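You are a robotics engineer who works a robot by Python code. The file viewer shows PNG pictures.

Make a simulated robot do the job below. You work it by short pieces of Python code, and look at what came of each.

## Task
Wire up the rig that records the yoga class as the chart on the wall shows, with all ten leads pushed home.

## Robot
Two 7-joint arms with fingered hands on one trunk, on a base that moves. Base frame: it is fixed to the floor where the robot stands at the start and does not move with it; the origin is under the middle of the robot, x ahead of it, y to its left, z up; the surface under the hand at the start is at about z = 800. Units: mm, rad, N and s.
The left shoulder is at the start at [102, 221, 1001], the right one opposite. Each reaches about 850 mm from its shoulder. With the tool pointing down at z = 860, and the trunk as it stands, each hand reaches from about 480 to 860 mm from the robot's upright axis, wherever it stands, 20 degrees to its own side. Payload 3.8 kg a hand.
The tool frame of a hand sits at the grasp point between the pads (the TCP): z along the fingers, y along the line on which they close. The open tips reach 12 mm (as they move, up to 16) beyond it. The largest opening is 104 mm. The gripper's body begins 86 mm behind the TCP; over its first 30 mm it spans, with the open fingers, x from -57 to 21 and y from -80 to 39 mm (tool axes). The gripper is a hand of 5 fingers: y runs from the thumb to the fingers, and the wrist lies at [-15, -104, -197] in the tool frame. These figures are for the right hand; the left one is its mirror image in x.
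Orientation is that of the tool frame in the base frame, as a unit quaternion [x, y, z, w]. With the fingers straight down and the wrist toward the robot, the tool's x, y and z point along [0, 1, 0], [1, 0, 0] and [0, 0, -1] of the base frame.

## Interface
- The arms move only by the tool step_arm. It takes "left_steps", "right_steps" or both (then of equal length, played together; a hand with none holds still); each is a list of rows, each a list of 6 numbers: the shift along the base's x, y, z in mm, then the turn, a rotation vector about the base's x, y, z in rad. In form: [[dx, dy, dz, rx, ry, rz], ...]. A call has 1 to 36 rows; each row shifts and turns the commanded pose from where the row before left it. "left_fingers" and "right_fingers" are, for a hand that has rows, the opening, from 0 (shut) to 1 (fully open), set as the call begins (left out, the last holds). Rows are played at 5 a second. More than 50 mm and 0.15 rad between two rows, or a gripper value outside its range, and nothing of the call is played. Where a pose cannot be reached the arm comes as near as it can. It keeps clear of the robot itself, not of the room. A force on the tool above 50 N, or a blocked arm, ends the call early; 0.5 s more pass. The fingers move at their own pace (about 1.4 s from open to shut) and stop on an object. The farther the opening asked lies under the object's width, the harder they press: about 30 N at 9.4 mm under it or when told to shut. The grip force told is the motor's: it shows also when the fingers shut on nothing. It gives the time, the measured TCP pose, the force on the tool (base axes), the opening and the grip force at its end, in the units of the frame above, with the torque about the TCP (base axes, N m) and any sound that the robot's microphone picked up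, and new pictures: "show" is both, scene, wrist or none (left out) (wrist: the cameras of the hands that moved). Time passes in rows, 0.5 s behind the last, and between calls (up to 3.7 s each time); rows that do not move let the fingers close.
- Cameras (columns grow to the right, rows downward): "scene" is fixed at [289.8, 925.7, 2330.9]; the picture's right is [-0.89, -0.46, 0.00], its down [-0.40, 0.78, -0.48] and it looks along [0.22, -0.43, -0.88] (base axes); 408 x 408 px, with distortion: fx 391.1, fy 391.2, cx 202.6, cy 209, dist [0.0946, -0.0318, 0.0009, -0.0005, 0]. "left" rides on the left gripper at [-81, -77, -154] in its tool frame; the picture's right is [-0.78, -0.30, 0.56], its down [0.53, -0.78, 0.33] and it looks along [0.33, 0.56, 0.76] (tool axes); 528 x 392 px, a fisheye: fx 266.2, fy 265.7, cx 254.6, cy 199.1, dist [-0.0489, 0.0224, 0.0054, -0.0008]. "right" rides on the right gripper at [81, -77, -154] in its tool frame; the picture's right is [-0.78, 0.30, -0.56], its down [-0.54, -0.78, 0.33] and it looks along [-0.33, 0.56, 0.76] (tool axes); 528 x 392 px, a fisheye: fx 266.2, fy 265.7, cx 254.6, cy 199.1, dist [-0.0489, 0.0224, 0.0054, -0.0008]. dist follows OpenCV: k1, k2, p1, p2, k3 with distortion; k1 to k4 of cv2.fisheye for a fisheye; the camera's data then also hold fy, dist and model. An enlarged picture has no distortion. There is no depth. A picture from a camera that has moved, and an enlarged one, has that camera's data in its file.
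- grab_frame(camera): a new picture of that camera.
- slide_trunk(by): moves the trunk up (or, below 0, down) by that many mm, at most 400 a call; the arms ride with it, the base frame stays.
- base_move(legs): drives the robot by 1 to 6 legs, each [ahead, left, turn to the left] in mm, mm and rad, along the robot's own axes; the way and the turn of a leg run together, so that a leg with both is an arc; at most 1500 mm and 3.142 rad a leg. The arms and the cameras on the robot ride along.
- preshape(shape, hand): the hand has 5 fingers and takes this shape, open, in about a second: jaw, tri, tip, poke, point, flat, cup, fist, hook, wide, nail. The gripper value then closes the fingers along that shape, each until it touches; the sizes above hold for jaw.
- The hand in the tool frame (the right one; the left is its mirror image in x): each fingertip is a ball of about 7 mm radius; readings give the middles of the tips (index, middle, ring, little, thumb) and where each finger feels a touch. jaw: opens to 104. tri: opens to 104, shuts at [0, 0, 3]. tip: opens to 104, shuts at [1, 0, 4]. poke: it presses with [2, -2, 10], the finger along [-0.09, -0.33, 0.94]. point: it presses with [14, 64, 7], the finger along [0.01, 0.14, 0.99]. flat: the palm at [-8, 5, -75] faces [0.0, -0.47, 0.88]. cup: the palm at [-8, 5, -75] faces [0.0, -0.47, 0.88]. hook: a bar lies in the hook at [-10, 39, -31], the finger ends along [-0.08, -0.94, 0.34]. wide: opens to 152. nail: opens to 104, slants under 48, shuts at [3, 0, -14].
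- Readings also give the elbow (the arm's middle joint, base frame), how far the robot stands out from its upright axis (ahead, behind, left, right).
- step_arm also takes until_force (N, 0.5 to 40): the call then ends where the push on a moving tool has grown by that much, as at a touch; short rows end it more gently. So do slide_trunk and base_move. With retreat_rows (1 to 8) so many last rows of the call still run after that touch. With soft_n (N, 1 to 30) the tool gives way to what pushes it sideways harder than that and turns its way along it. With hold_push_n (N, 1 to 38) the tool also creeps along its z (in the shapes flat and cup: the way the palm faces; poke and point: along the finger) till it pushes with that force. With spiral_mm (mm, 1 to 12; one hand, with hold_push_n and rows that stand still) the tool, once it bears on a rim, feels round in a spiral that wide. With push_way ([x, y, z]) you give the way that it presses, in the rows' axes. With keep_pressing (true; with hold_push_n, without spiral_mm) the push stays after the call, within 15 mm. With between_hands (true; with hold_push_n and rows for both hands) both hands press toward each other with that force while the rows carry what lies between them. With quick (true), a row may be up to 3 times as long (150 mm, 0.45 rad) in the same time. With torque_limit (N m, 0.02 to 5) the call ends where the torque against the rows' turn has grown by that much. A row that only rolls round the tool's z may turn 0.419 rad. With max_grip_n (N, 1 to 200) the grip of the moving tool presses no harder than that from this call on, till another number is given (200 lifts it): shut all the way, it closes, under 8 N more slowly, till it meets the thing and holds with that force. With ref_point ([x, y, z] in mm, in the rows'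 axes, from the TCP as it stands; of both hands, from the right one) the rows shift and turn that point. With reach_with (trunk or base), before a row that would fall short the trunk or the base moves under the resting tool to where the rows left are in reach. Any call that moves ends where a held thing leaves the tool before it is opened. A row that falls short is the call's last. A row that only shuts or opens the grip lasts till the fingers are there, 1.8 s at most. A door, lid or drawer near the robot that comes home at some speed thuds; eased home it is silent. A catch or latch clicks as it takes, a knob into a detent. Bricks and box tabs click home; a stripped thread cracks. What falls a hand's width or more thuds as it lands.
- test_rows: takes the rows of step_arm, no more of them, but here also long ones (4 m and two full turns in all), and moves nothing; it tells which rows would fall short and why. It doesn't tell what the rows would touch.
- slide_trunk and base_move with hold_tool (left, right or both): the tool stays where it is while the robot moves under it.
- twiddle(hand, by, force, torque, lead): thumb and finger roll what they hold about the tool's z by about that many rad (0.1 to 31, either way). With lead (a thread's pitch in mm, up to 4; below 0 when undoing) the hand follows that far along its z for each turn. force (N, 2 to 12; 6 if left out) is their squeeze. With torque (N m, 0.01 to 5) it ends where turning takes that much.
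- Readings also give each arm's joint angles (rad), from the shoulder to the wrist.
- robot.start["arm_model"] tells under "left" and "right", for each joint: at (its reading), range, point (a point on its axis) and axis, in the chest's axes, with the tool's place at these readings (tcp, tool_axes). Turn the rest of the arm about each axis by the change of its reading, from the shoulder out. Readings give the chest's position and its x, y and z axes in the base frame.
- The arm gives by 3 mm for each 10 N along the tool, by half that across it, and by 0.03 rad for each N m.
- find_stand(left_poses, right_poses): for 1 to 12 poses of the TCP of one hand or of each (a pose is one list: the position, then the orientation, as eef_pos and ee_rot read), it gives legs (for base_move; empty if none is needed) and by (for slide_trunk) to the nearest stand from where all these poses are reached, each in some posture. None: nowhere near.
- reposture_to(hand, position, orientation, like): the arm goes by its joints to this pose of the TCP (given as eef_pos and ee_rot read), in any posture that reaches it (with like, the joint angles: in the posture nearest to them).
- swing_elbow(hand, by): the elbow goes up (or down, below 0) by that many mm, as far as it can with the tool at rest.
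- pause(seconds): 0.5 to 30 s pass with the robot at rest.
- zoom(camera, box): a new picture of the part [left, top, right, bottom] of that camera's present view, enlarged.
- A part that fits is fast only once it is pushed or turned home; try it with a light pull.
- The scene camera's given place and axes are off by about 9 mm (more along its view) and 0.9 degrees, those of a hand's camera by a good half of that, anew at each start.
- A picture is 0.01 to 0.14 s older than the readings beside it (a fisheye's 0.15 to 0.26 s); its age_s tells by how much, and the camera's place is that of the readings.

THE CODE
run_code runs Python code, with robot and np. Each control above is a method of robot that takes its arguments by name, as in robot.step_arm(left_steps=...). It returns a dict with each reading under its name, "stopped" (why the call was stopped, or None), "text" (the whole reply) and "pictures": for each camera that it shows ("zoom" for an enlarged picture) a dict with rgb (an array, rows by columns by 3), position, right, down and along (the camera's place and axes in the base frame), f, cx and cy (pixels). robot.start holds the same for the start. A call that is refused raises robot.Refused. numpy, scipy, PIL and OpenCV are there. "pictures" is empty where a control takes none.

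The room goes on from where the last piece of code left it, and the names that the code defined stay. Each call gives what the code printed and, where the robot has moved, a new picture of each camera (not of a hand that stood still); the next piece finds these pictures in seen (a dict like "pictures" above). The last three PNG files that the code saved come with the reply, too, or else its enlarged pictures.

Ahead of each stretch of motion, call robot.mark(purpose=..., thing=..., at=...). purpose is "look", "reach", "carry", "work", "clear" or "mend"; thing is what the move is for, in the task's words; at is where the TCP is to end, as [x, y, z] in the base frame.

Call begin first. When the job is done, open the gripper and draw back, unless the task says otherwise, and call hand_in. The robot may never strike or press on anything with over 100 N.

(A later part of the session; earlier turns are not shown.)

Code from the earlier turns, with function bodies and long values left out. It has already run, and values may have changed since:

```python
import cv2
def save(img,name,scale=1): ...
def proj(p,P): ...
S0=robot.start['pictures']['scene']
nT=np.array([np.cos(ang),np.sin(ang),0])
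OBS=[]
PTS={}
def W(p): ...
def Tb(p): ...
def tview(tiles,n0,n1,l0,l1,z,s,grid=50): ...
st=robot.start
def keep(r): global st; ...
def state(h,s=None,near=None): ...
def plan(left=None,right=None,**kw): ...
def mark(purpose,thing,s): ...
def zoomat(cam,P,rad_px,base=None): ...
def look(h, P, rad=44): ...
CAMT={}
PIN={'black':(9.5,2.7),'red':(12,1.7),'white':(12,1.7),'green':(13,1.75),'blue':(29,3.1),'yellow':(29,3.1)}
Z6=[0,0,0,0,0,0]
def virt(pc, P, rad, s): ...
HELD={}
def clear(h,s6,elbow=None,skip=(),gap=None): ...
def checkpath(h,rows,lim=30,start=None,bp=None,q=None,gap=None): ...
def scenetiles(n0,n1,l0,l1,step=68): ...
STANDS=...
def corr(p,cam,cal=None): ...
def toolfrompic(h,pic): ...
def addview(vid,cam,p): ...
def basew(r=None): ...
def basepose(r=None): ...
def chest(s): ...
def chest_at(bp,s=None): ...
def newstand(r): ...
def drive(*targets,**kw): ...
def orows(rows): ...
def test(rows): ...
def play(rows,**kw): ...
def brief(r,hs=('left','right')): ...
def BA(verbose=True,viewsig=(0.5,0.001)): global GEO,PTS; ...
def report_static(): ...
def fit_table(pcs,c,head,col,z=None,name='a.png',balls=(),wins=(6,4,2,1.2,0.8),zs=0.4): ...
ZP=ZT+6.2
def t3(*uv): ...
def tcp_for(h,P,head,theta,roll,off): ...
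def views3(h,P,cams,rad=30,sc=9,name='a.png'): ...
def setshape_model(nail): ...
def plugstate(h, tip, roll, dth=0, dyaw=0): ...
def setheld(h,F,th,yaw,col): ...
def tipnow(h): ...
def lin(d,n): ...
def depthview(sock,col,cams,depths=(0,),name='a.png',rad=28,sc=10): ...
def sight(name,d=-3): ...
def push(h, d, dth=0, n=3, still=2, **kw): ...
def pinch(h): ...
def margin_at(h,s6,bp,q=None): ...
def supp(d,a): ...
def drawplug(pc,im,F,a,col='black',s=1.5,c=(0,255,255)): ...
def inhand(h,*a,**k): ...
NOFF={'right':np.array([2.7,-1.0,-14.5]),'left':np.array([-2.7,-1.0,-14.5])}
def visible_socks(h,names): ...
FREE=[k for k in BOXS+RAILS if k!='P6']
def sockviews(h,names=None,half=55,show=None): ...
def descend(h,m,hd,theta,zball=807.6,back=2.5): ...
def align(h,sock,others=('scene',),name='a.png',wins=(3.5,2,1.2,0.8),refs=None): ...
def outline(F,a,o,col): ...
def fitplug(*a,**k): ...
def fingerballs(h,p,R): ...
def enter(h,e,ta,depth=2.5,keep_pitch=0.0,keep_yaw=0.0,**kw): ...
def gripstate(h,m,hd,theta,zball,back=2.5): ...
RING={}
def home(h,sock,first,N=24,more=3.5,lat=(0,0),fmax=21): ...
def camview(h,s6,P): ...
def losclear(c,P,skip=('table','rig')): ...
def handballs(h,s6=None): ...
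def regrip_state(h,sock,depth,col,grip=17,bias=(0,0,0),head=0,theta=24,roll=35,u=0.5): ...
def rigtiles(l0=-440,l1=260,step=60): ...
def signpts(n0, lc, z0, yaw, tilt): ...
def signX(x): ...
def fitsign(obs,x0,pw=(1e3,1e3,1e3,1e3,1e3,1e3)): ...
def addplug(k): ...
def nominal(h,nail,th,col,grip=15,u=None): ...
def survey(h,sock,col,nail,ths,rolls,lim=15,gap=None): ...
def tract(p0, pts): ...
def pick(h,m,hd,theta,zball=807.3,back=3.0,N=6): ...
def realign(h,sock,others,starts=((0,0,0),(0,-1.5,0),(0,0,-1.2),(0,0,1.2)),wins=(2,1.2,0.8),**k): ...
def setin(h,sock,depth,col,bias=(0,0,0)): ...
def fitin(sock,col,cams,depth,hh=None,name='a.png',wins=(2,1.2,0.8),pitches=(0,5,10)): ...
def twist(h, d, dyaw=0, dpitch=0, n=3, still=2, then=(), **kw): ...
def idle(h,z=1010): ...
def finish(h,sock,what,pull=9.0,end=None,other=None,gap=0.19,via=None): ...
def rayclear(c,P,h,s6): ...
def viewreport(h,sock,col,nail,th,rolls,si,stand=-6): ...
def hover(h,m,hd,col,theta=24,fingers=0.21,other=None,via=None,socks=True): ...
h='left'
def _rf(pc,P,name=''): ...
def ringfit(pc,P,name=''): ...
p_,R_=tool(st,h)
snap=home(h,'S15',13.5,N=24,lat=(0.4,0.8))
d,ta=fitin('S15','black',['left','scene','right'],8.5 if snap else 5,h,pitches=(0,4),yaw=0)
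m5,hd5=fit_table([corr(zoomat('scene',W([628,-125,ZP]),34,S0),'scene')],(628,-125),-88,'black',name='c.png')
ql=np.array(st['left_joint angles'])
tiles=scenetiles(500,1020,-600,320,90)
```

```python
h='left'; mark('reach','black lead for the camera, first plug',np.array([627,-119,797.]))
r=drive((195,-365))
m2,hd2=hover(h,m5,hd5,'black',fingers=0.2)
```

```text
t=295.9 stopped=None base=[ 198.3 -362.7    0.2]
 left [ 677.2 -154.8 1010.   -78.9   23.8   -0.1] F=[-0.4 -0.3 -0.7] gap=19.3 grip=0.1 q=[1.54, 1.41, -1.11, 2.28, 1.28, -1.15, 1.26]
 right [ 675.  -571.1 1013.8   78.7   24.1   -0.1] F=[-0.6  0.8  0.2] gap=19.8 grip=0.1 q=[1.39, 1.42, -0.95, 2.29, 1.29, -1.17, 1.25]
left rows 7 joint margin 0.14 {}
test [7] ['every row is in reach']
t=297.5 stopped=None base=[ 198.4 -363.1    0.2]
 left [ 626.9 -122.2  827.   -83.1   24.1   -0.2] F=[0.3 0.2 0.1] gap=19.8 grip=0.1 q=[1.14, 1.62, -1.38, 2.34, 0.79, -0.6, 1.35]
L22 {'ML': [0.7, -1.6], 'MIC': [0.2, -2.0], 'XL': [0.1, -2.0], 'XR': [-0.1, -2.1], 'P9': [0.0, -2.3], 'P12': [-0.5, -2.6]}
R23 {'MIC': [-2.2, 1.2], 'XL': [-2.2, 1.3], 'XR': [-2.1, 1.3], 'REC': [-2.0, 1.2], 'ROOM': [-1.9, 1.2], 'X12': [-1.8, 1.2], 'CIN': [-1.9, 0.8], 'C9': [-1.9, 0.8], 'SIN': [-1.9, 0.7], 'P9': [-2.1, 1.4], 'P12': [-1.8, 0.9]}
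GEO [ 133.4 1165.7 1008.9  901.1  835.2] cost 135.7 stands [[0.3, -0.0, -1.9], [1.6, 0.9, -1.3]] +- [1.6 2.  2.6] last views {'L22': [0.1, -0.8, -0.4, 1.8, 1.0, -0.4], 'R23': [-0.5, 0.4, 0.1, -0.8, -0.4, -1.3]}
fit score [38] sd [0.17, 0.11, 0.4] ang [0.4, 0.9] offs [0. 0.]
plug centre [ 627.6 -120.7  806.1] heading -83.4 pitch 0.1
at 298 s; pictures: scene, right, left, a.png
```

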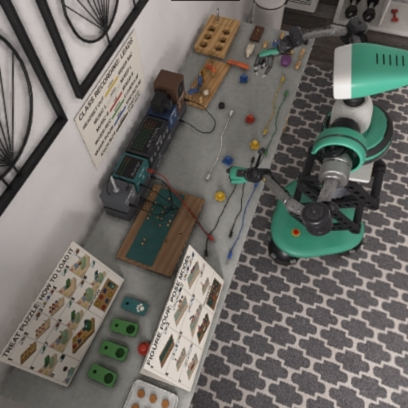

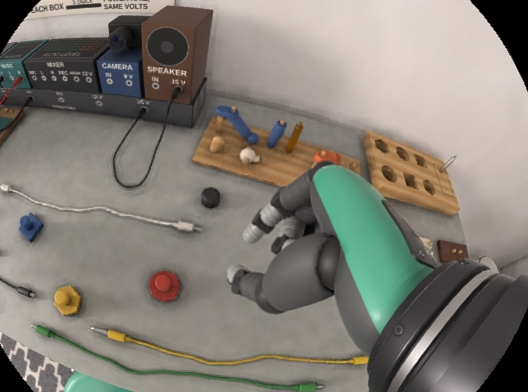

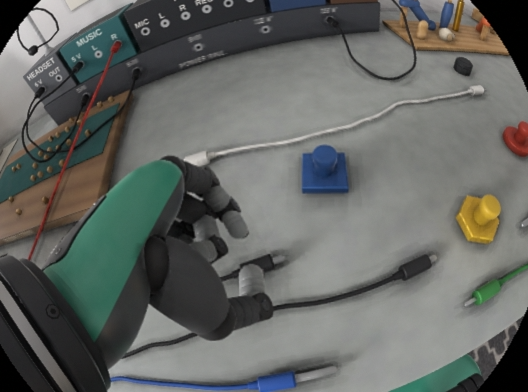

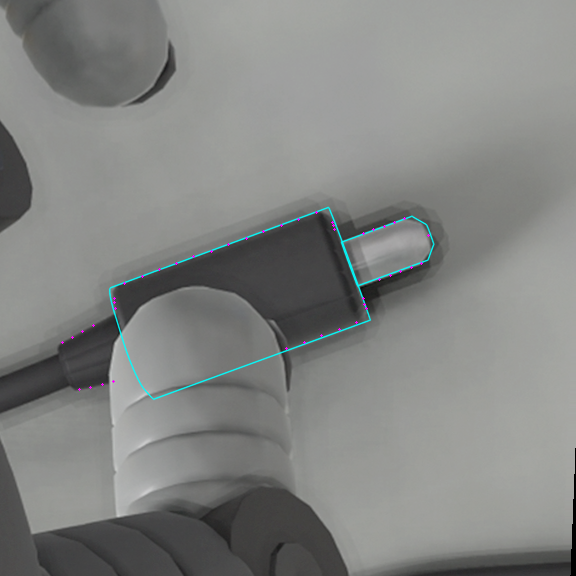

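```python
ok=pick(h,m2,hd2,24,N=9,back=3.5); print(ok)
if ok:
    inhand(h,'black',(),name='b.png')
    s=state(h); S=Tb(PTS['P9']); sT=plugstate(h,S+[-10,0,0],3); mark('carry','black lead to the power rail 9 V',sT)
    wl=[s+[0,0,25,0,0,0],[630,-150,900,-78,24,0],[680,-160,1000,-45,24,0]]
    o=tract((637,287),[(627,-121,807,-83),(630,-150,915,-78),(680,-160,1015,-45),(772,-110,1015,-45),(880,-95,970,-10),(985,-93,840,0),(996,-93,836,0)])
    rows=plan(left=wl,v=32); checkpath(h,rows['left_steps'],lim=25)
    if test(rows):
        r=play(rows)
        tiles=scenetiles(500,800,-100,320,90); save(tview(tiles,500,800,-100,320,806,2),'a.png')
```

```text
t=299.4 stopped=None base=[ 199.9 -362.8    0.3]
 left [ 629.4 -121.4  794.3  -83.4   24.    -0.1] F=[ 0.  -0.5  1. ] gap=19.8 grip=0.0 q=[1.09, 1.57, -1.43, 2.28, 0.67, -0.54, 1.41]
pinch [ 628.6 -117.7  807.7] want [ 627.6 -120.7  806.1]
t=300.4 stopped=None base=[ 199.9 -362.7    0.3]
 left [ 629.5 -121.1  794.   -83.3   24.    -0.2] F=[0.3 0.4 1.4] gap=21.7 grip=0.0 q=[1.09, 1.57, -1.43, 2.28, 0.67, -0.54, 1.41]
 left_touch: [None, None, None, None, [2.2, -21.6, -6.5]]
t=301.2 stopped=None base=[ 199.9 -362.7    0.3]
 left [ 629.5 -121.   793.8  -83.5   23.9   -0.1] F=[-0.4  0.7  3.8] gap=21.0 grip=0.1 q=[1.09, 1.57, -1.43, 2.28, 0.67, -0.54, 1.41]
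 left_touch: [[2.9, 19.4, -7.9], None, None, None, [2.0, -20.4, -7.1]]
t=302.3 stopped=None base=[ 199.9 -362.8    0.3]
 left [ 629.7 -121.   792.7  -83.5   24.    -0.1] F=[-0.   0.   3.4] gap=9.0 grip=8.7 q=[1.09, 1.57, -1.43, 2.28, 0.66, -0.54, 1.42]
 left_touch: [[-2.1, 6.2, -13.2], None, None, None, [-2.5, -7.8, -15.2]]
tips [-4.4, 10.0, -14.0] [-3.0, -12.3, -15.9] pinch [ 628.2 -118.5  807.9]
True
fit score [38, 38, 38, 38] sd [0.24, 0.14, 0.55] ang [0.8, 1.8] offs [0. 0.]
t 302.3 front in tool [-19.1  -2.6  -7.5] theta 20.1 yaw -3.7 grip from front 17.1 axis off pinch [ 0.6 -0.4  1.6] tip [ 629.3 -144.3  807.6] axis [0.048, -0.997, 0.067]
loose end -> [673. 133.] heading 140 slack 0 {}
left rows 10 joint margin 0.02 {'table': (10.3, 'ttip', 1)}
test [10] ['every row is in reach']
t=304.9 stopped=None base=[ 199.9 -362.8    0.3]
 left [ 680.3 -160.5  999.6  -45.    23.6    0.4] F=[-0.1  0.   0.2] gap=6.7 grip=4.2 q=[1.53, 1.16, -1.13, 2.36, 0.93, -1.68, 1.98]
 left_touch: [[-3.0, 4.6, -12.9], None, None, None, [-3.2, -7.8, -14.9]]
at 305 s; pictures: scene, left, b.png, a.png
```

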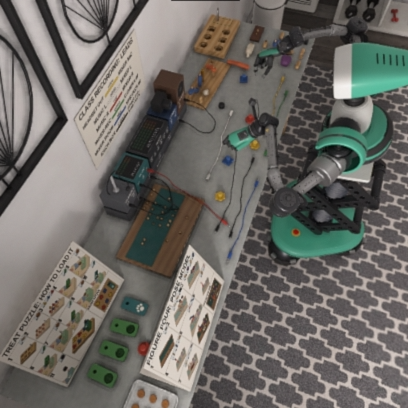

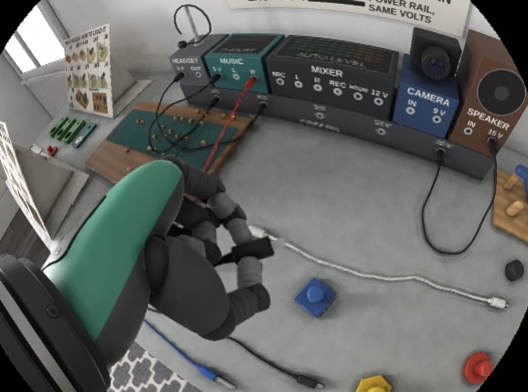

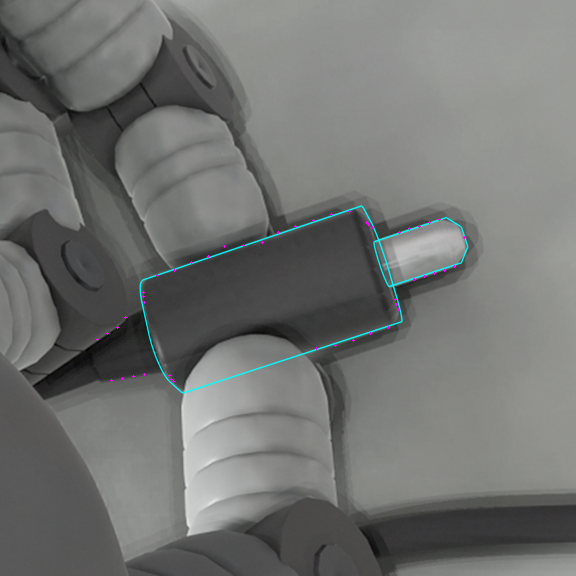

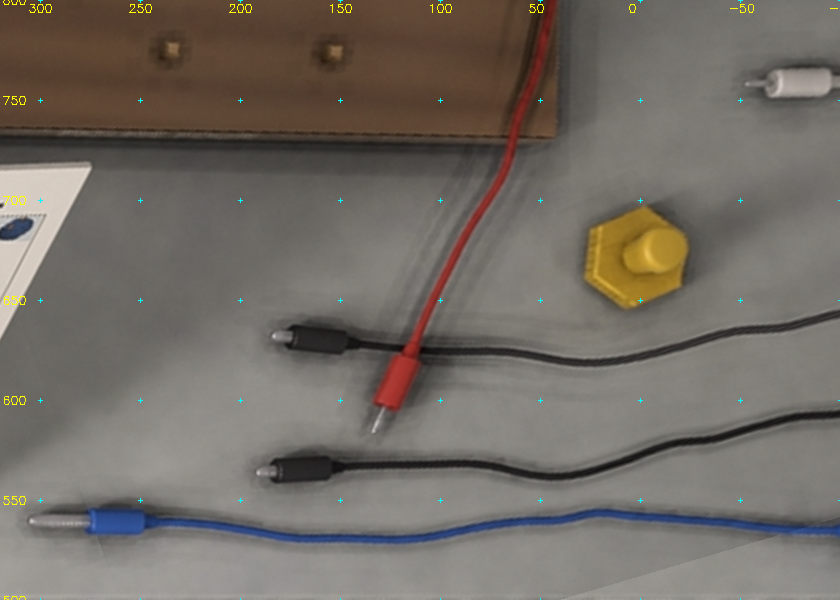

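```python
r=drive((290,-310))
sockviews('left',FREE); sockviews('right',FREE); BA(False); inhand(h,'black',(),name='b.png')
S=Tb(PTS['P9']); sT=plugstate(h,S+[-11,0,0],3); print(sT)
wl=[[860,-98,965,-15,22,2],[935,-95,870,-2,sT[4],3],sT+[-14,0,6,0,0,0],sT]
rows=plan(left=wl); checkpath(h,rows['left_steps'],lim=25)
if test(rows):
    r=play({'left_steps':rows['left_steps']+[Z6]*2})
    if r['left_finger_gap']>3.5: e,ta=align(h,'P9',('scene','right'))
```

```text
t=306.9 stopped=None base=[ 287.  -311.3    0.3]
 left [ 773.  -105.8  999.3  -45.    23.6    0.4] F=[0.  0.1 0.3] gap=6.8 grip=3.8 q=[1.53, 1.16, -1.13, 2.36, 0.93, -1.68, 1.98]
 right [ 768.9 -517.7 1017.6   78.6   24.    -0.1] F=[ 0.1 -0.1 -0.3] gap=19.8 grip=0.0 q=[1.4, 1.41, -0.94, 2.28, 1.3, -1.18, 1.24]
 left_touch: [[-2.8, 4.2, -12.9], None, None, None, [-3.4, -8.9, -13.6]]
L24 {'ML': [-2.2, 1.7], 'MIC': [-0.3, 6.0], 'XL': [-0.3, 6.0], 'XR': [-0.3, 6.0], 'REC': [-0.3, 5.8], 'ROOM': [0.5, 5.2], 'X12': [0.5, 5.1], 'CIN': [0.6, 5.0], 'C9': [-0.9, 0.4], 'SIN': [-1.1, 0.4], 'P9': [-0.3, 6.1], 'P12': [0.6, 5.4]}
R25 {'MIC': [-2.3, 0.9], 'XL': [-2.2, 1.0], 'XR': [-2.0, 1.0], 'REC': [-1.8, 1.0], 'ROOM': [-1.6, 0.9], 'X12': [-1.6, 0.8], 'CIN': [-1.1, 0.8], 'C9': [-0.8, 0.7], 'SIN': [-0.4, 0.8], 'P9': [-2.0, 1.4], 'P12': [-1.2, 1.2]}
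GEO [ 133.5 1165.4 1008.8  901.3  835.4] cost 160.9 stands [[1.5, 0.4, -0.9], [0.8, -0.9, 0.5]] +- [1.4 1.9 2.4] last views {'L24': [0.7, 1.3, 2.4, -2.7, 0.0, -0.7], 'R25': [0.1, 0.0, -0.5, -0.0, -0.3, 0.6]}
fit score [36, 36, 36, 36] sd [0.16, 0.23, 0.56] ang [0.8, 1.9] offs [ 0. -0.]
t 306.9 front in tool [-18.7  -3.1  -6.3] theta 21.0 yaw -3.4 grip from front 17.4 axis off pinch [0.5 0.1 1.4] tip [ 783.7 -126.5 1017.6] axis [0.666, -0.745, 0.046]
[972.9 -91.8 822.7   3.4  20.8   3. ]
left rows 11 joint margin 0.09 {}
test [11] ['every row is in reach']
t=310.7 stopped=None base=[ 285.5 -312.9    0.4]
 left [972.1 -93.5 826.3   3.4  20.7   2.7] F=[ 0.5 -0.  -0. ] gap=7.1 grip=4.4 q=[1.44, 0.35, -1.34, 1.04, 0.6, -1.7, 2.4]
 left_touch: [[-3.0, 5.8, -12.8], None, None, None, [-2.5, -7.9, -13.5]]
fit score [65, 65, 65, 65] sd [0.1, 0.12, 0.24] ang [0.3, 0.7] offs [-0.  -0.  -0.1  0.1  0.2 -0. ]
rings [('left', 0.73, [-0.2, -0.1, -0.1]), ('scene', 0.95, [-1.7, -0.3, -0.5]), ('right', 0.91, [-0.1, -0.6, -0.7])]
tip - socket [-11.9  -0.5   3.4] yaw -0.5 pitch -0.2 | theta in hand 21.1 grip from front 16.9 off pinch [1.  0.  2.6] | by readings [-11.7  -1.2   2.4]
at 311 s; pictures: scene, right, left, b.png, a.png
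```

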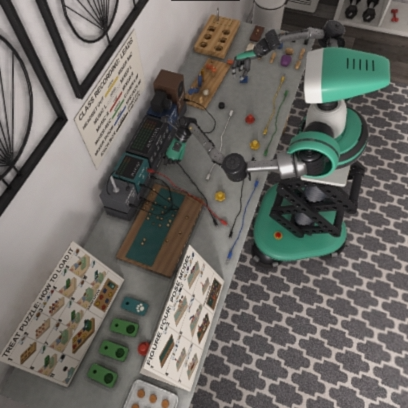

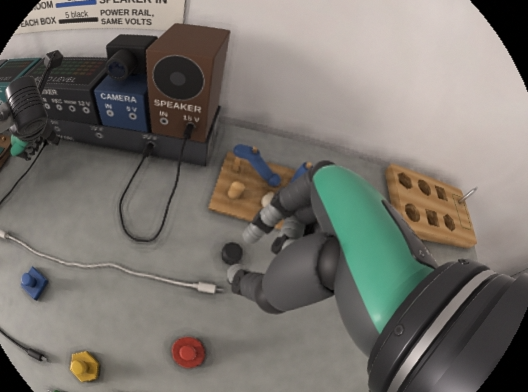

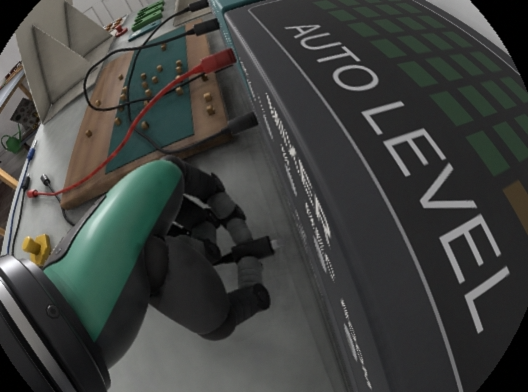

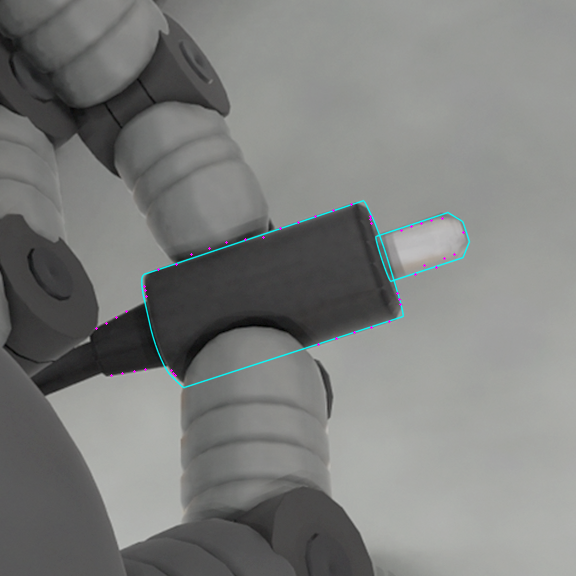

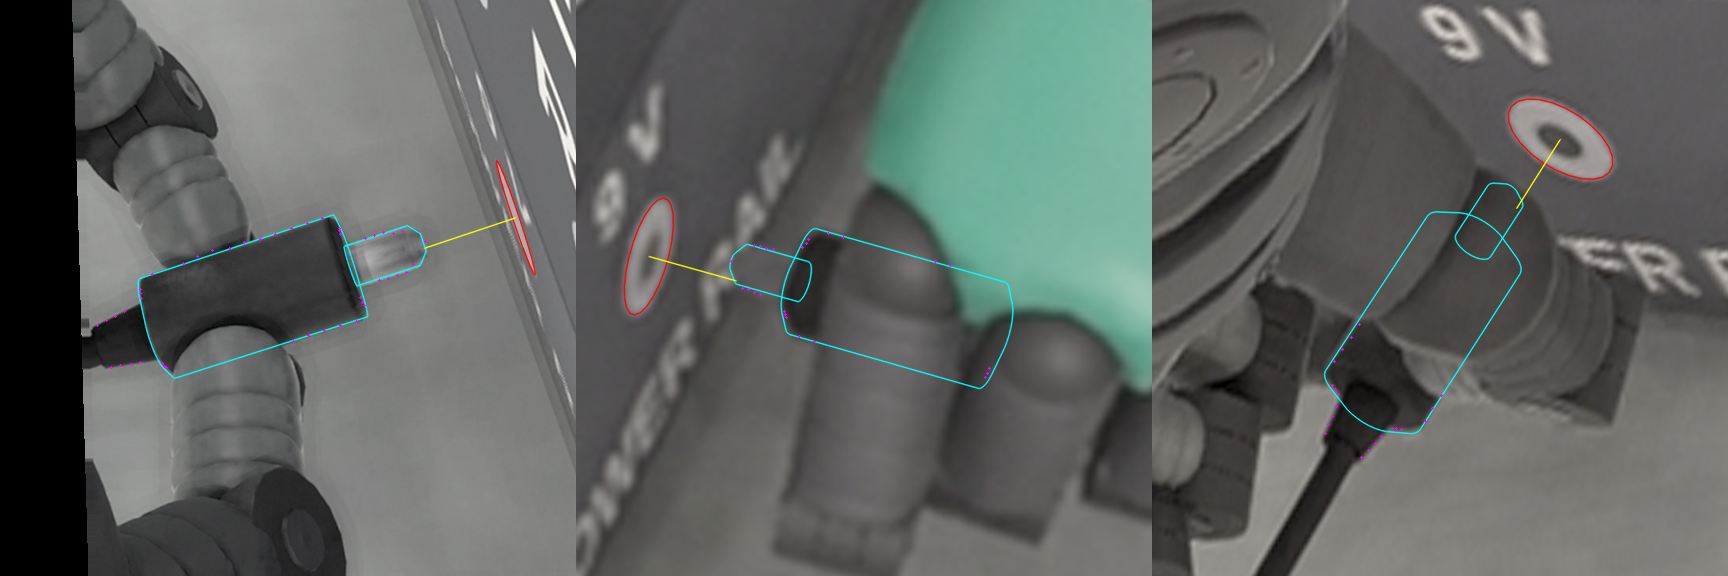

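```python
OBS[:]=[o for o in OBS if o[0]!='L24']
pc=corr(look(h,PTS['P9']-8*nT,40),h); d,mx=ringfit(pc,PTS['P9']); pc['position']=pc['position']-d; vp=virt(pc,PTS['P9'],14,28); im=np.clip((vp['rgb'].astype(float)-50)*1.6,0,255).astype(np.uint8)
for sg in (-1,1): cv2.drawMarker(im,tuple(map(int,proj(vp,[PTS['P9']+sg*7.55*np.cross(nT,vp['along'])/np.linalg.norm(np.cross(nT,vp['along']))])[0])),(255,0,0),cv2.MARKER_CROSS,14,1)
save(im,'a.png'); print(Tb(d),mx)
```

```text
[-0.2 -0.2 -0.1] 0.7161866426467896
at 311 s; pictures: a.png
```

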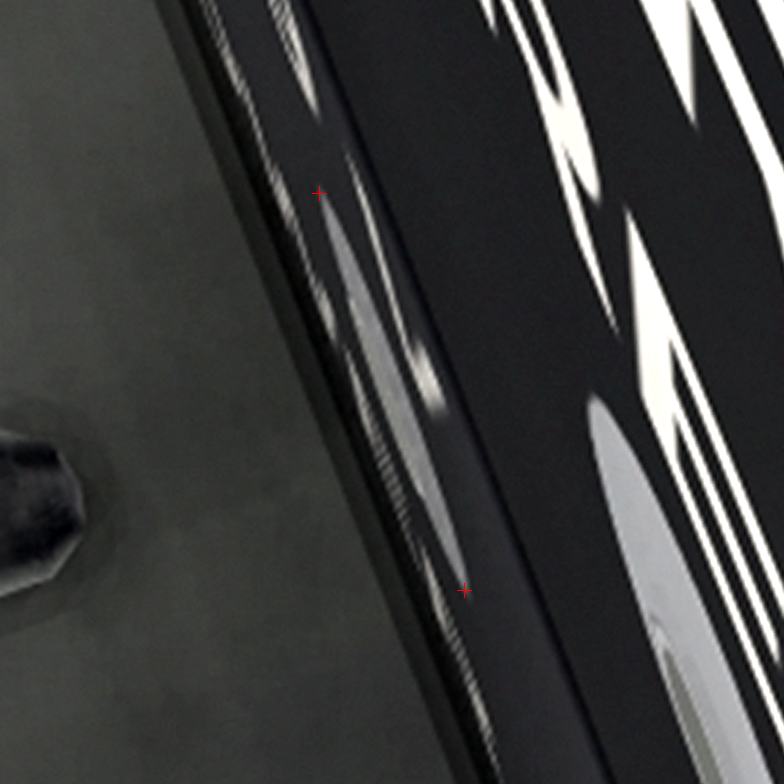

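```python
mark('work','black lead into the power rail 9 V',plugstate(h,S+[9.5,0,0],3))
r=enter(h,e,ta,-3.5,keep_pitch=0.2,keep_yaw=-0.3)
e,ta=realign(h,'P9',('scene','right'))
```

```text
t=312.1 stopped=None base=[ 285.5 -312.9    0.4]
 left [980.3 -91.8 822.9   3.4  21.4   3.1] F=[ 0.   0.4 -0.2] gap=7.2 grip=4.1 q=[1.44, 0.32, -1.34, 0.98, 0.59, -1.66, 2.38]
 left_touch: [[-2.7, 5.0, -13.7], None, None, None, [-3.0, -8.5, -13.8]]
fit score [67, 66, 66, 66] sd [0.18, 0.2, 0.27] ang [0.3, 0.7] offs [ 0.2 -0.1  0.1  0.1  0.  -0.1]
rings [('left', 0.61, [-0.2, -0.2, -0.1]), ('scene', 0.94, [-1.6, -0.3, -0.4]), ('right', 0.61, [-0.1, -0.6, -0.7])]
tip - socket [-2.6 -0.  -0.7] yaw -0.5 pitch -0.6 | theta in hand 22.1 grip from front 16.8 off pinch [ 0.8 -0.2  2. ] | by readings [-3.8  0.4 -0.6]
at 312 s; pictures: scene, left, a.png
```

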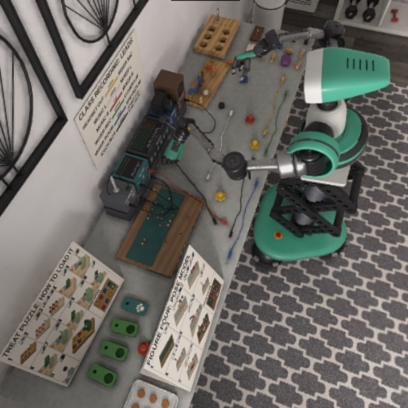

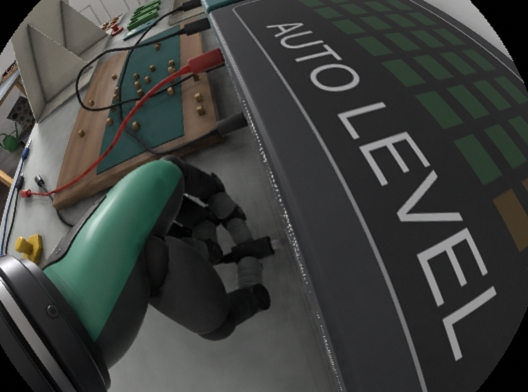

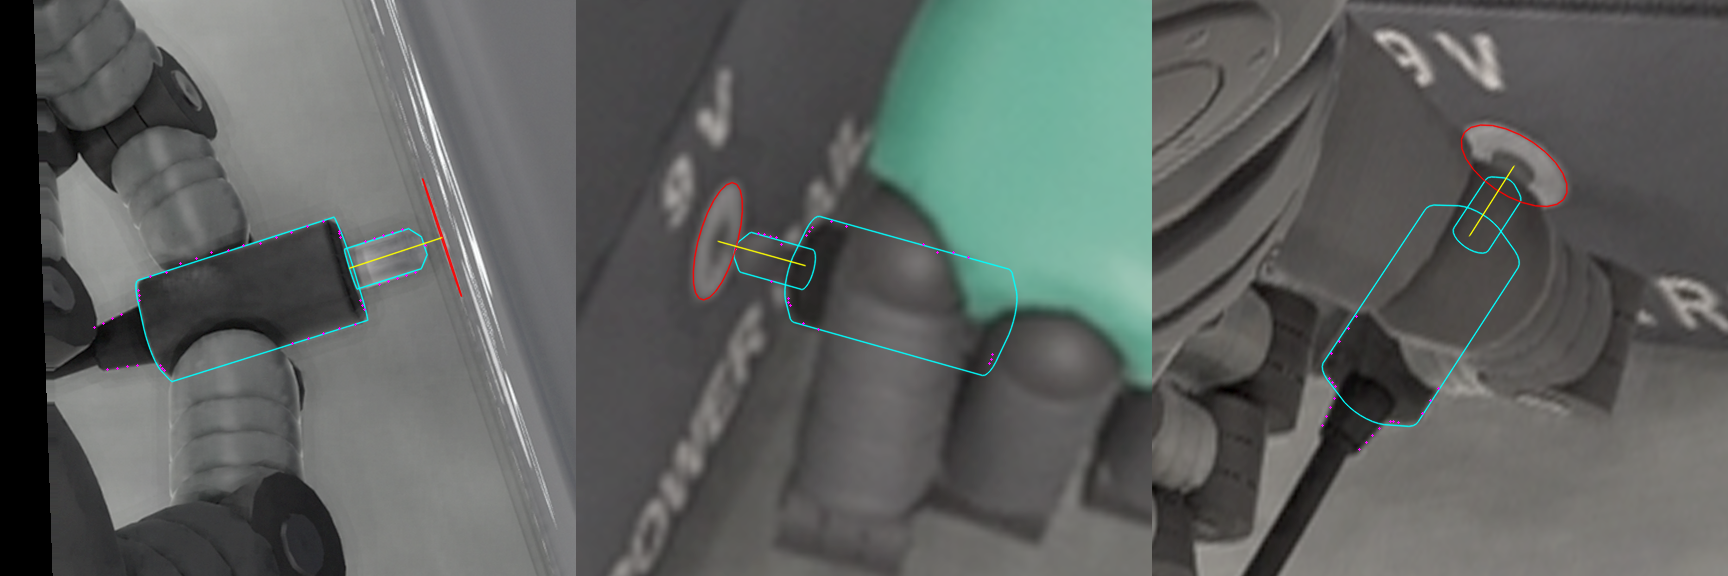

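```python
def seat(h,sock,e,ta,others,extra=5.5,depth=2.5,tol=1.0):
    col=HELD[h]['col']; L=PIN[col][0]; pt=np.degrees(np.arcsin(ta[2])); yw=np.degrees(np.arctan2(ta[1],ta[0]))
    r=enter(h,e,ta,depth,keep_pitch=np.clip(pt,-1.5,1.5)+0.01,keep_yaw=np.clip(yw,-1.5,1.5))
    e,ta=realign(h,sock,others,name='b.png'); pt=np.degrees(np.arcsin(ta[2])); yw=np.degrees(np.arctan2(ta[1],ta[0]))
    if e[0]<0.7 or np.hypot(e[1],e[2])>tol or max(abs(pt),abs(yw))>4.2: print('not pressing'); return False,e,ta
    snap=home(h,sock,L-e[0]+extra,N=24,lat=(-0.5*e[1]+0.2*yw,-0.5*e[2]+0.2*pt)); return snap,e,ta
snap,e,ta=seat(h,'P9',e,ta,('scene','right'))
views3(h,PTS['P9']-14*nT,['left','right','scene'],name='a.png')
```

```text
t=313.4 stopped=None base=[ 285.5 -312.9    0.4]
 left [985.  -91.6 823.8   3.4  21.4   3.1] F=[-1.5 -0.3 -0.1] gap=7.3 grip=4.3 q=[1.45, 0.31, -1.34, 0.95, 0.58, -1.65, 2.37]
 left_touch: [[-3.5, 5.0, -12.6], None, None, None, [-3.6, -7.6, -14.2]]
fit score [57, 57, 57, 57] sd [0.18, 0.2, 0.27] ang [0.3, 0.7] offs [-1.3  0.1 -0.   0.1  0.2 -0.1]
rings [('left', 0.61, [-0.2, -0.2, -0.1]), ('scene', 0.85, [-1.6, -0.3, -0.4]), ('right', 0.61, [-0.1, -0.6, -0.7])]
tip - socket [ 0.3 -0.1  0.4] yaw -1.3 pitch -1.6 | theta in hand 23.1 grip from front 18.4 off pinch [ 0.8 -0.3  1.8] | by readings [ 2.  -0.  -0.2]
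not pressing
at 313 s; pictures: scene, left, b.png, a.png
```

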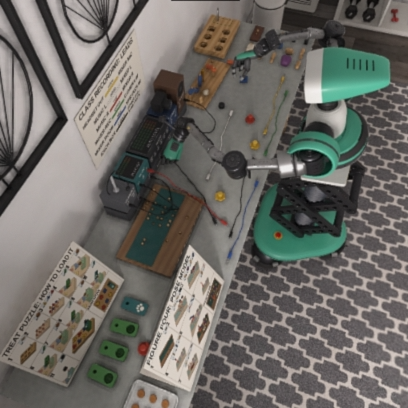

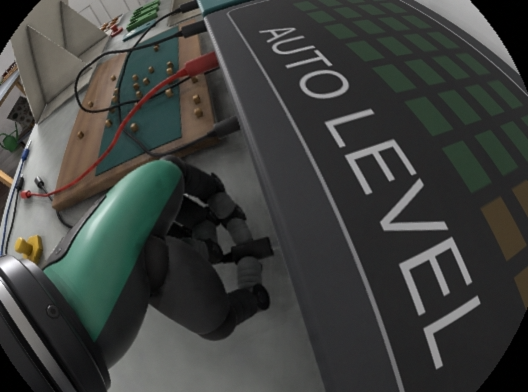

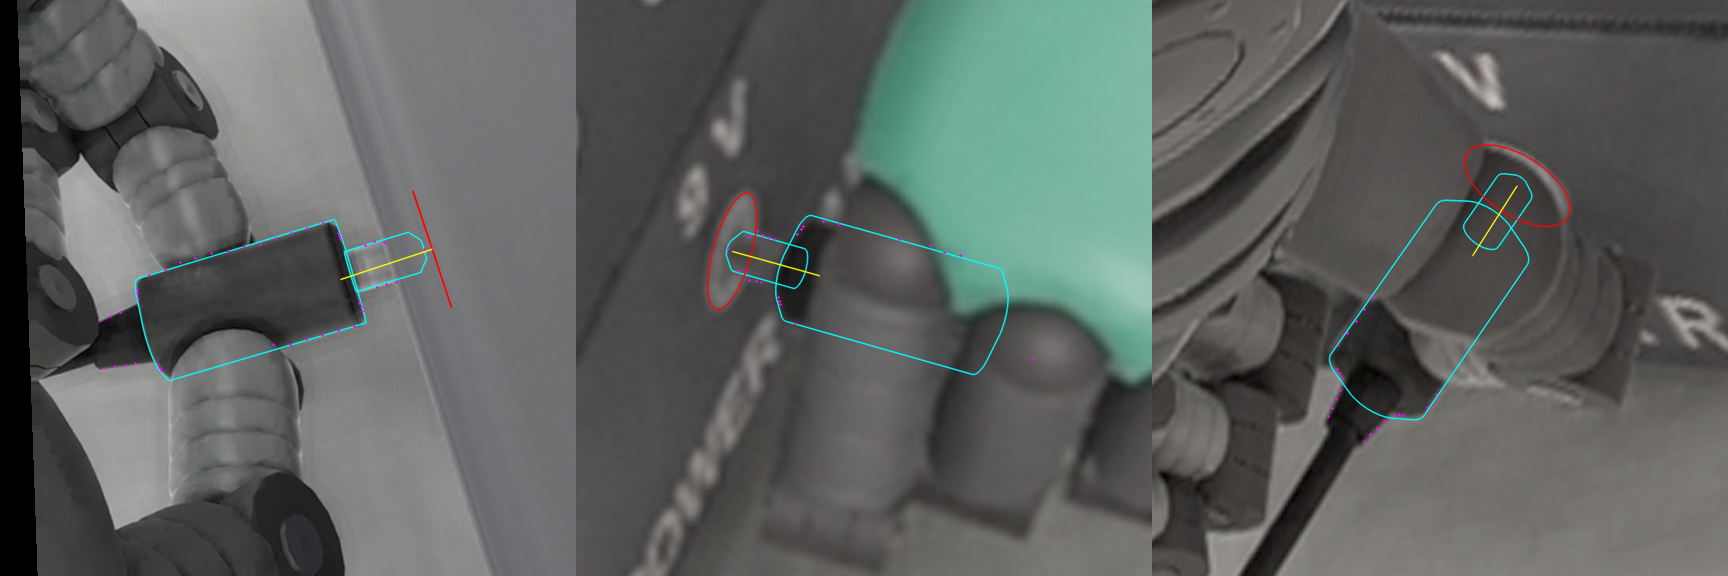

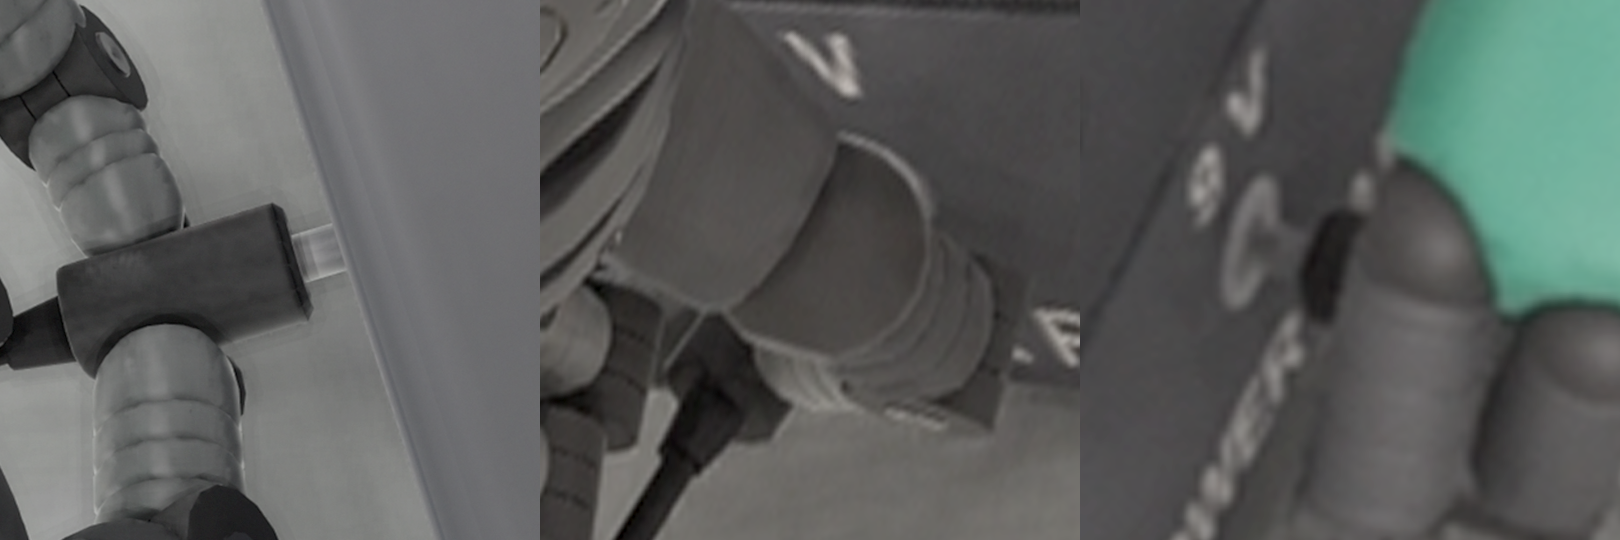

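```python
snap=home(h,'P9',14,N=24,lat=(-0.2,-0.5))
views3(h,PTS['P9']-14*nT,['left','right','scene'],name='a.png')
```

```text
t=315.1 stopped=None base=[ 285.5 -312.9    0.4]
 left [995.5 -92.6 824.8   3.5  21.3   3. ] F=[-9.1 -1.6 -0.2] gap=6.4 grip=23.5 q=[1.46, 0.25, -1.34, 0.84, 0.58, -1.61, 2.34]
 left_touch: [[-3.6, 5.0, -10.6], None, None, None, [-3.3, -7.1, -12.6]]
 heard: snap
pinch-S [-16.7  -0.2   4. ] snap True
at 315 s; pictures: scene, left, a.png
```

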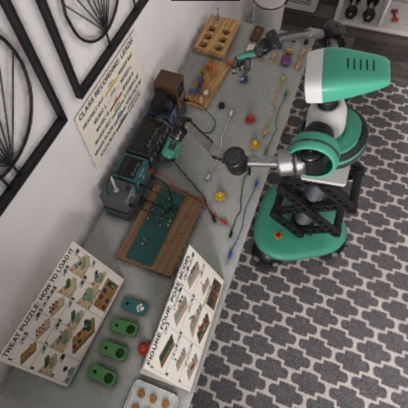

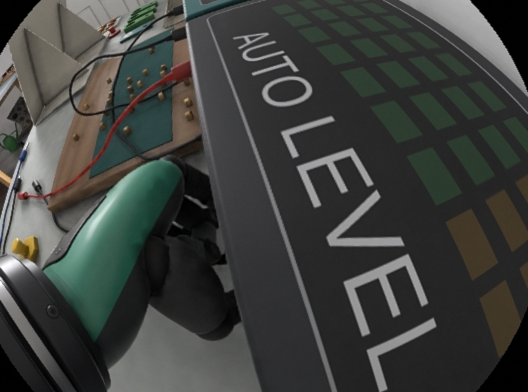

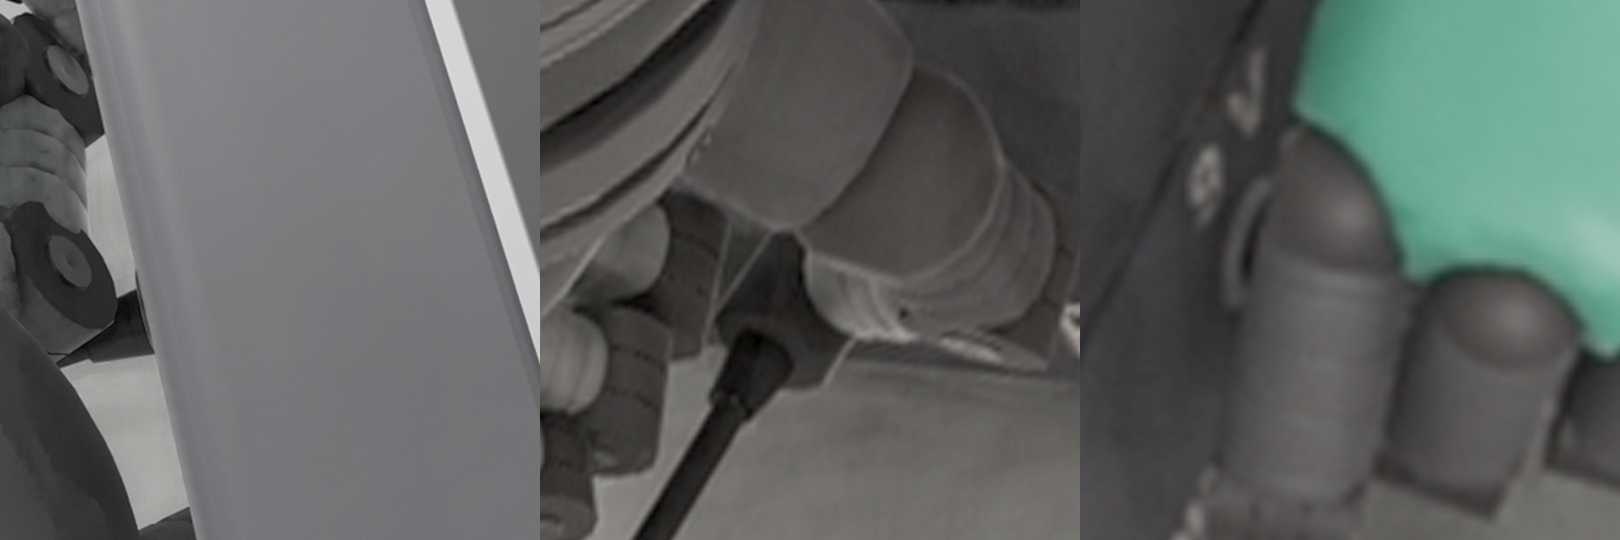

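```python
finish('left','P9','black lead in the rail 9 V',pull=8.0)
views3('left',PTS['P9']-14*nT,['left','right','scene'],name='a.png')
m5,hd5=fit_table([corr(zoomat('scene',W([578,-430,ZP]),34,S0),'scene')],(580,-430),90,'yellow',name='c.png')
tiles=scenetiles(500,1020,-900,320,90); save(tview(tiles,500,1020,-900,320,806,1.2),'b.png')
for via in ([(620,-400,1000,60),(760,-100,1000,60),(870,-30,980,15)],[(660,-400,1000,60),(800,-100,1000,60),(890,-30,980,15)],[(700,-400,1000,60),(840,-100,1000,60),(900,-30,980,15)],[(640,-400,950,60),(780,-100,950,60),(890,-30,940,15)]):
    o=tract((592,-812),[(580,-430,807,90)]+via+[(956,-19,901,0),(996,-19,901,0)])
```

```text
t=316.2 stopped=None base=[ 285.7 -312.9    0.4]
 left [991.8 -93.8 824.5   3.5  21.3   3. ] F=[ 3.6 -1.3 -0.3] gap=5.5 grip=24.2 q=[1.46, 0.27, -1.33, 0.88, 0.58, -1.62, 2.35]
 left_touch: [[-4.2, 4.7, -11.1], None, None, None, [-3.9, -7.4, -12.9]]
left rows 14 joint margin 0.18 {'rig': (9.7, 'tIP', 1)}
test [14] ['every row is in reach']
t=320.9 stopped=None base=[ 285.5 -312.9    0.4]
 left [ 765.5  -95.2 1009.2  -78.    23.7   -0. ] F=[ 1.1 -1.  -0.5] gap=20.1 grip=0.0 q=[1.45, 1.43, -1.02, 2.29, 1.28, -1.15, 1.25]
fit score [41] sd [0.12, 0.37, 0.42] ang [0.2, 0.4] offs [ 0. -0.]
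plug centre [ 580.3 -428.9  806.3] heading 91.8 pitch -0.4
loose end -> [ 720. -281.] heading 230 slack -0 {'kR1': 39}
loose end -> [ 737. -294.] heading 233 slack 0 {'kR1': 15}
loose end -> [ 755. -307.] heading 237 slack 0 {'kR1': 9}
loose end -> [ 733. -291.] heading 233 slack 0 {'kR1': 23}
at 321 s; pictures: scene, left, a.png, c.png, b.png
```

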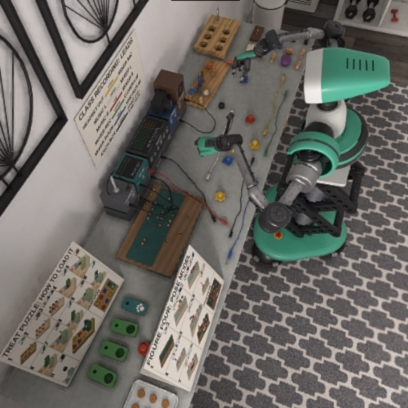

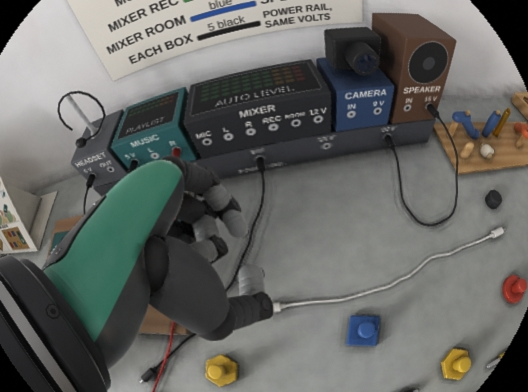

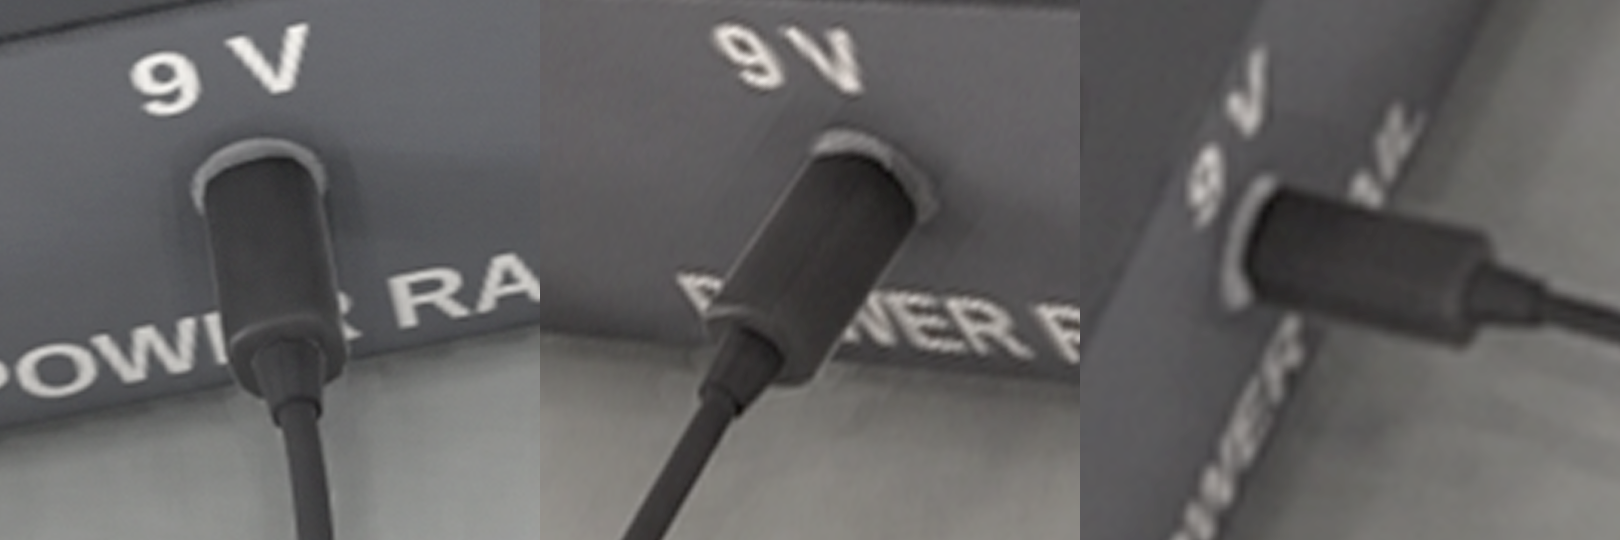

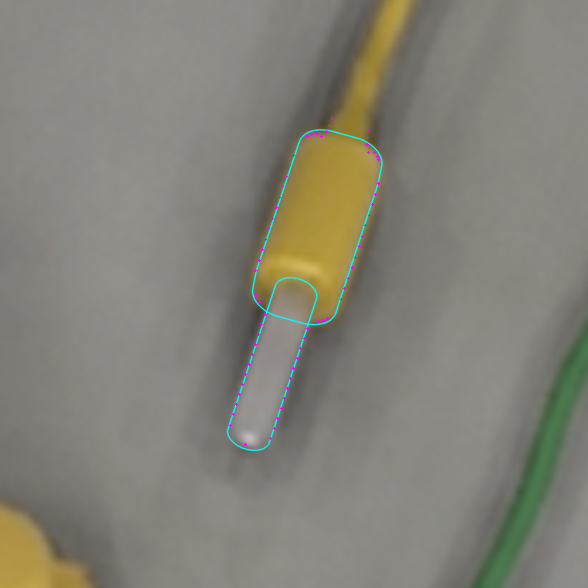

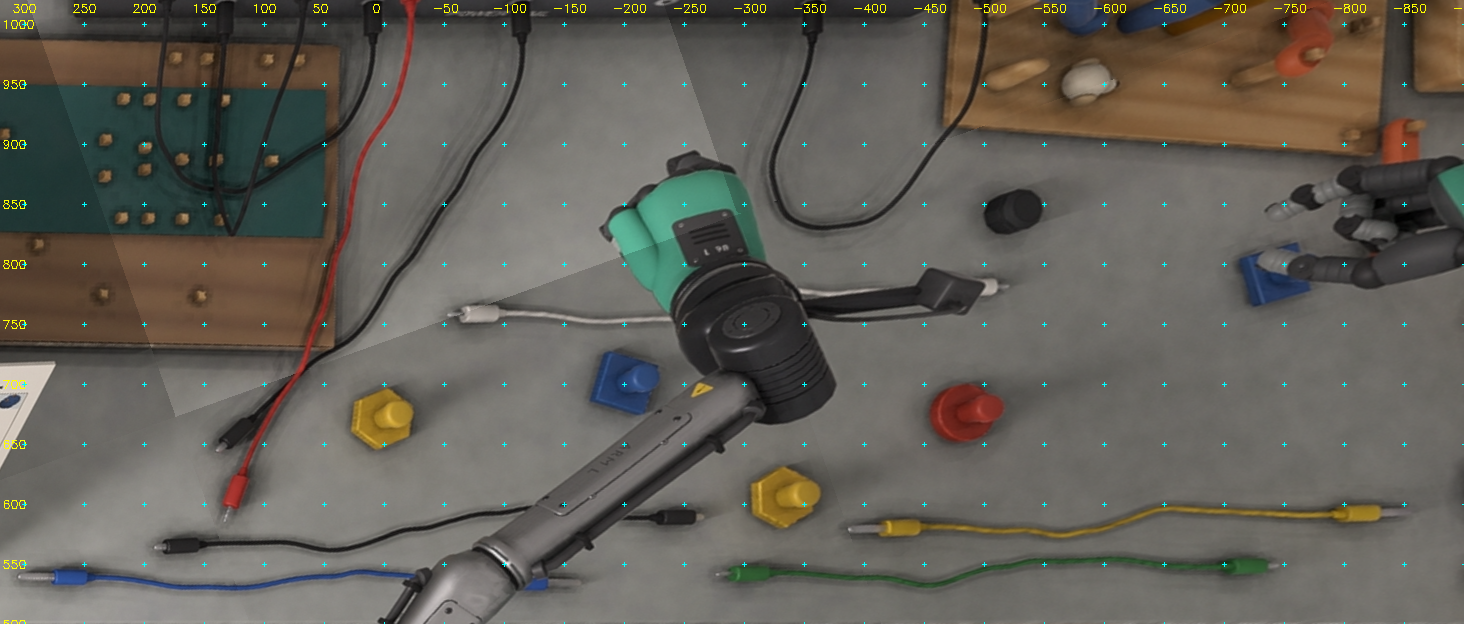

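```python
for via in ([(600,-400,1000,60),(740,-110,1000,60),(870,-30,980,15)],[(590,-400,1000,60),(730,-130,1000,60),(870,-40,980,15)],[(595,-380,1000,70),(600,-250,1000,70),(745,-110,1000,60),(870,-40,980,15)]):
    o=tract((592,-812),[(580,-430,807,90)]+via+[(956,-19,901,0),(996,-19,901,0)])
h='right'; mark('reach','yellow lead, first plug',np.array([580,-432,797.]))
r=drive((150,-230))
r=keep(robot.preshape(shape='nail',hand='right'))
m2,hd2=hover(h,m5,hd5,'yellow',fingers=0.21)
```

```text
loose end -> [ 715. -276.] heading 229 slack 0 {'kY2': 66, 'kR1': 51}
loose end -> [ 716. -277.] heading 229 slack 0 {'kY2': 66, 'kR1': 53}
loose end -> [ 710. -272.] heading 228 slack 0 {'kY2': 55, 'kR1': 68}
t=322.9 stopped=None base=[ 149. -226.   -0.]
 left [ 629.2  -10.7 1010.4  -78.    23.7   -0. ] F=[-0.9 -0.4 -0.6] gap=20.1 grip=0.0 q=[1.45, 1.43, -1.02, 2.29, 1.28, -1.15, 1.25]
 right [ 631.3 -435.1 1023.1   78.7   24.1   -0.1] F=[-0.8 -0.7  0. ] gap=19.8 grip=0.1 q=[1.4, 1.41, -0.93, 2.28, 1.31, -1.19, 1.24]
right rows 7 joint margin 0.14 {}
test [7] ['every row is in reach']
t=326.6 stopped=None base=[ 149.4 -226.3   -0. ]
 right [ 580.  -426.5  825.6   91.9   24.     0.2] F=[-0.1 -0.3 -0.6] gap=21.8 grip=0.1 q=[0.98, 1.54, -1.21, 2.34, 0.89, -0.6, 1.18]
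L26 {'ML': [-0.6, 0.4], 'MIC': [-0.7, 0.3], 'XL': [-0.7, 0.3], 'XR': [-0.6, 0.3], 'REC': [-0.6, 0.2], 'ROOM': [-0.7, 0.3], 'X12': [-0.7, 0.4], 'CIN': [-0.5, 0.4], 'C9': [-0.5, 0.4], 'SIN': [-0.5, 0.3], 'P12': [-0.4, 0.6]}
right sees no socket
GEO [ 133.4 1165.7 1008.9  901.1  835.2] cost 138.9 stands [[0.5, -0.1, -0.5], [1.0, 0.1, 0.2]] +- [1.5 2.3 2.8] last views {'R25': [0.1, -0.1, -0.4, 0.2, -0.1, -0.0], 'L26': [0.1, 0.2, 0.3, -1.0, 0.4, -0.2]}
fit score [45] sd [0.17, 0.13, 0.43] ang [0.4, 1.0] offs [ 0. -0.]
plug centre [ 581.9 -426.1  806.7] heading 92.5 pitch 1.0
at 327 s; pictures: scene, right, left, a.png
```

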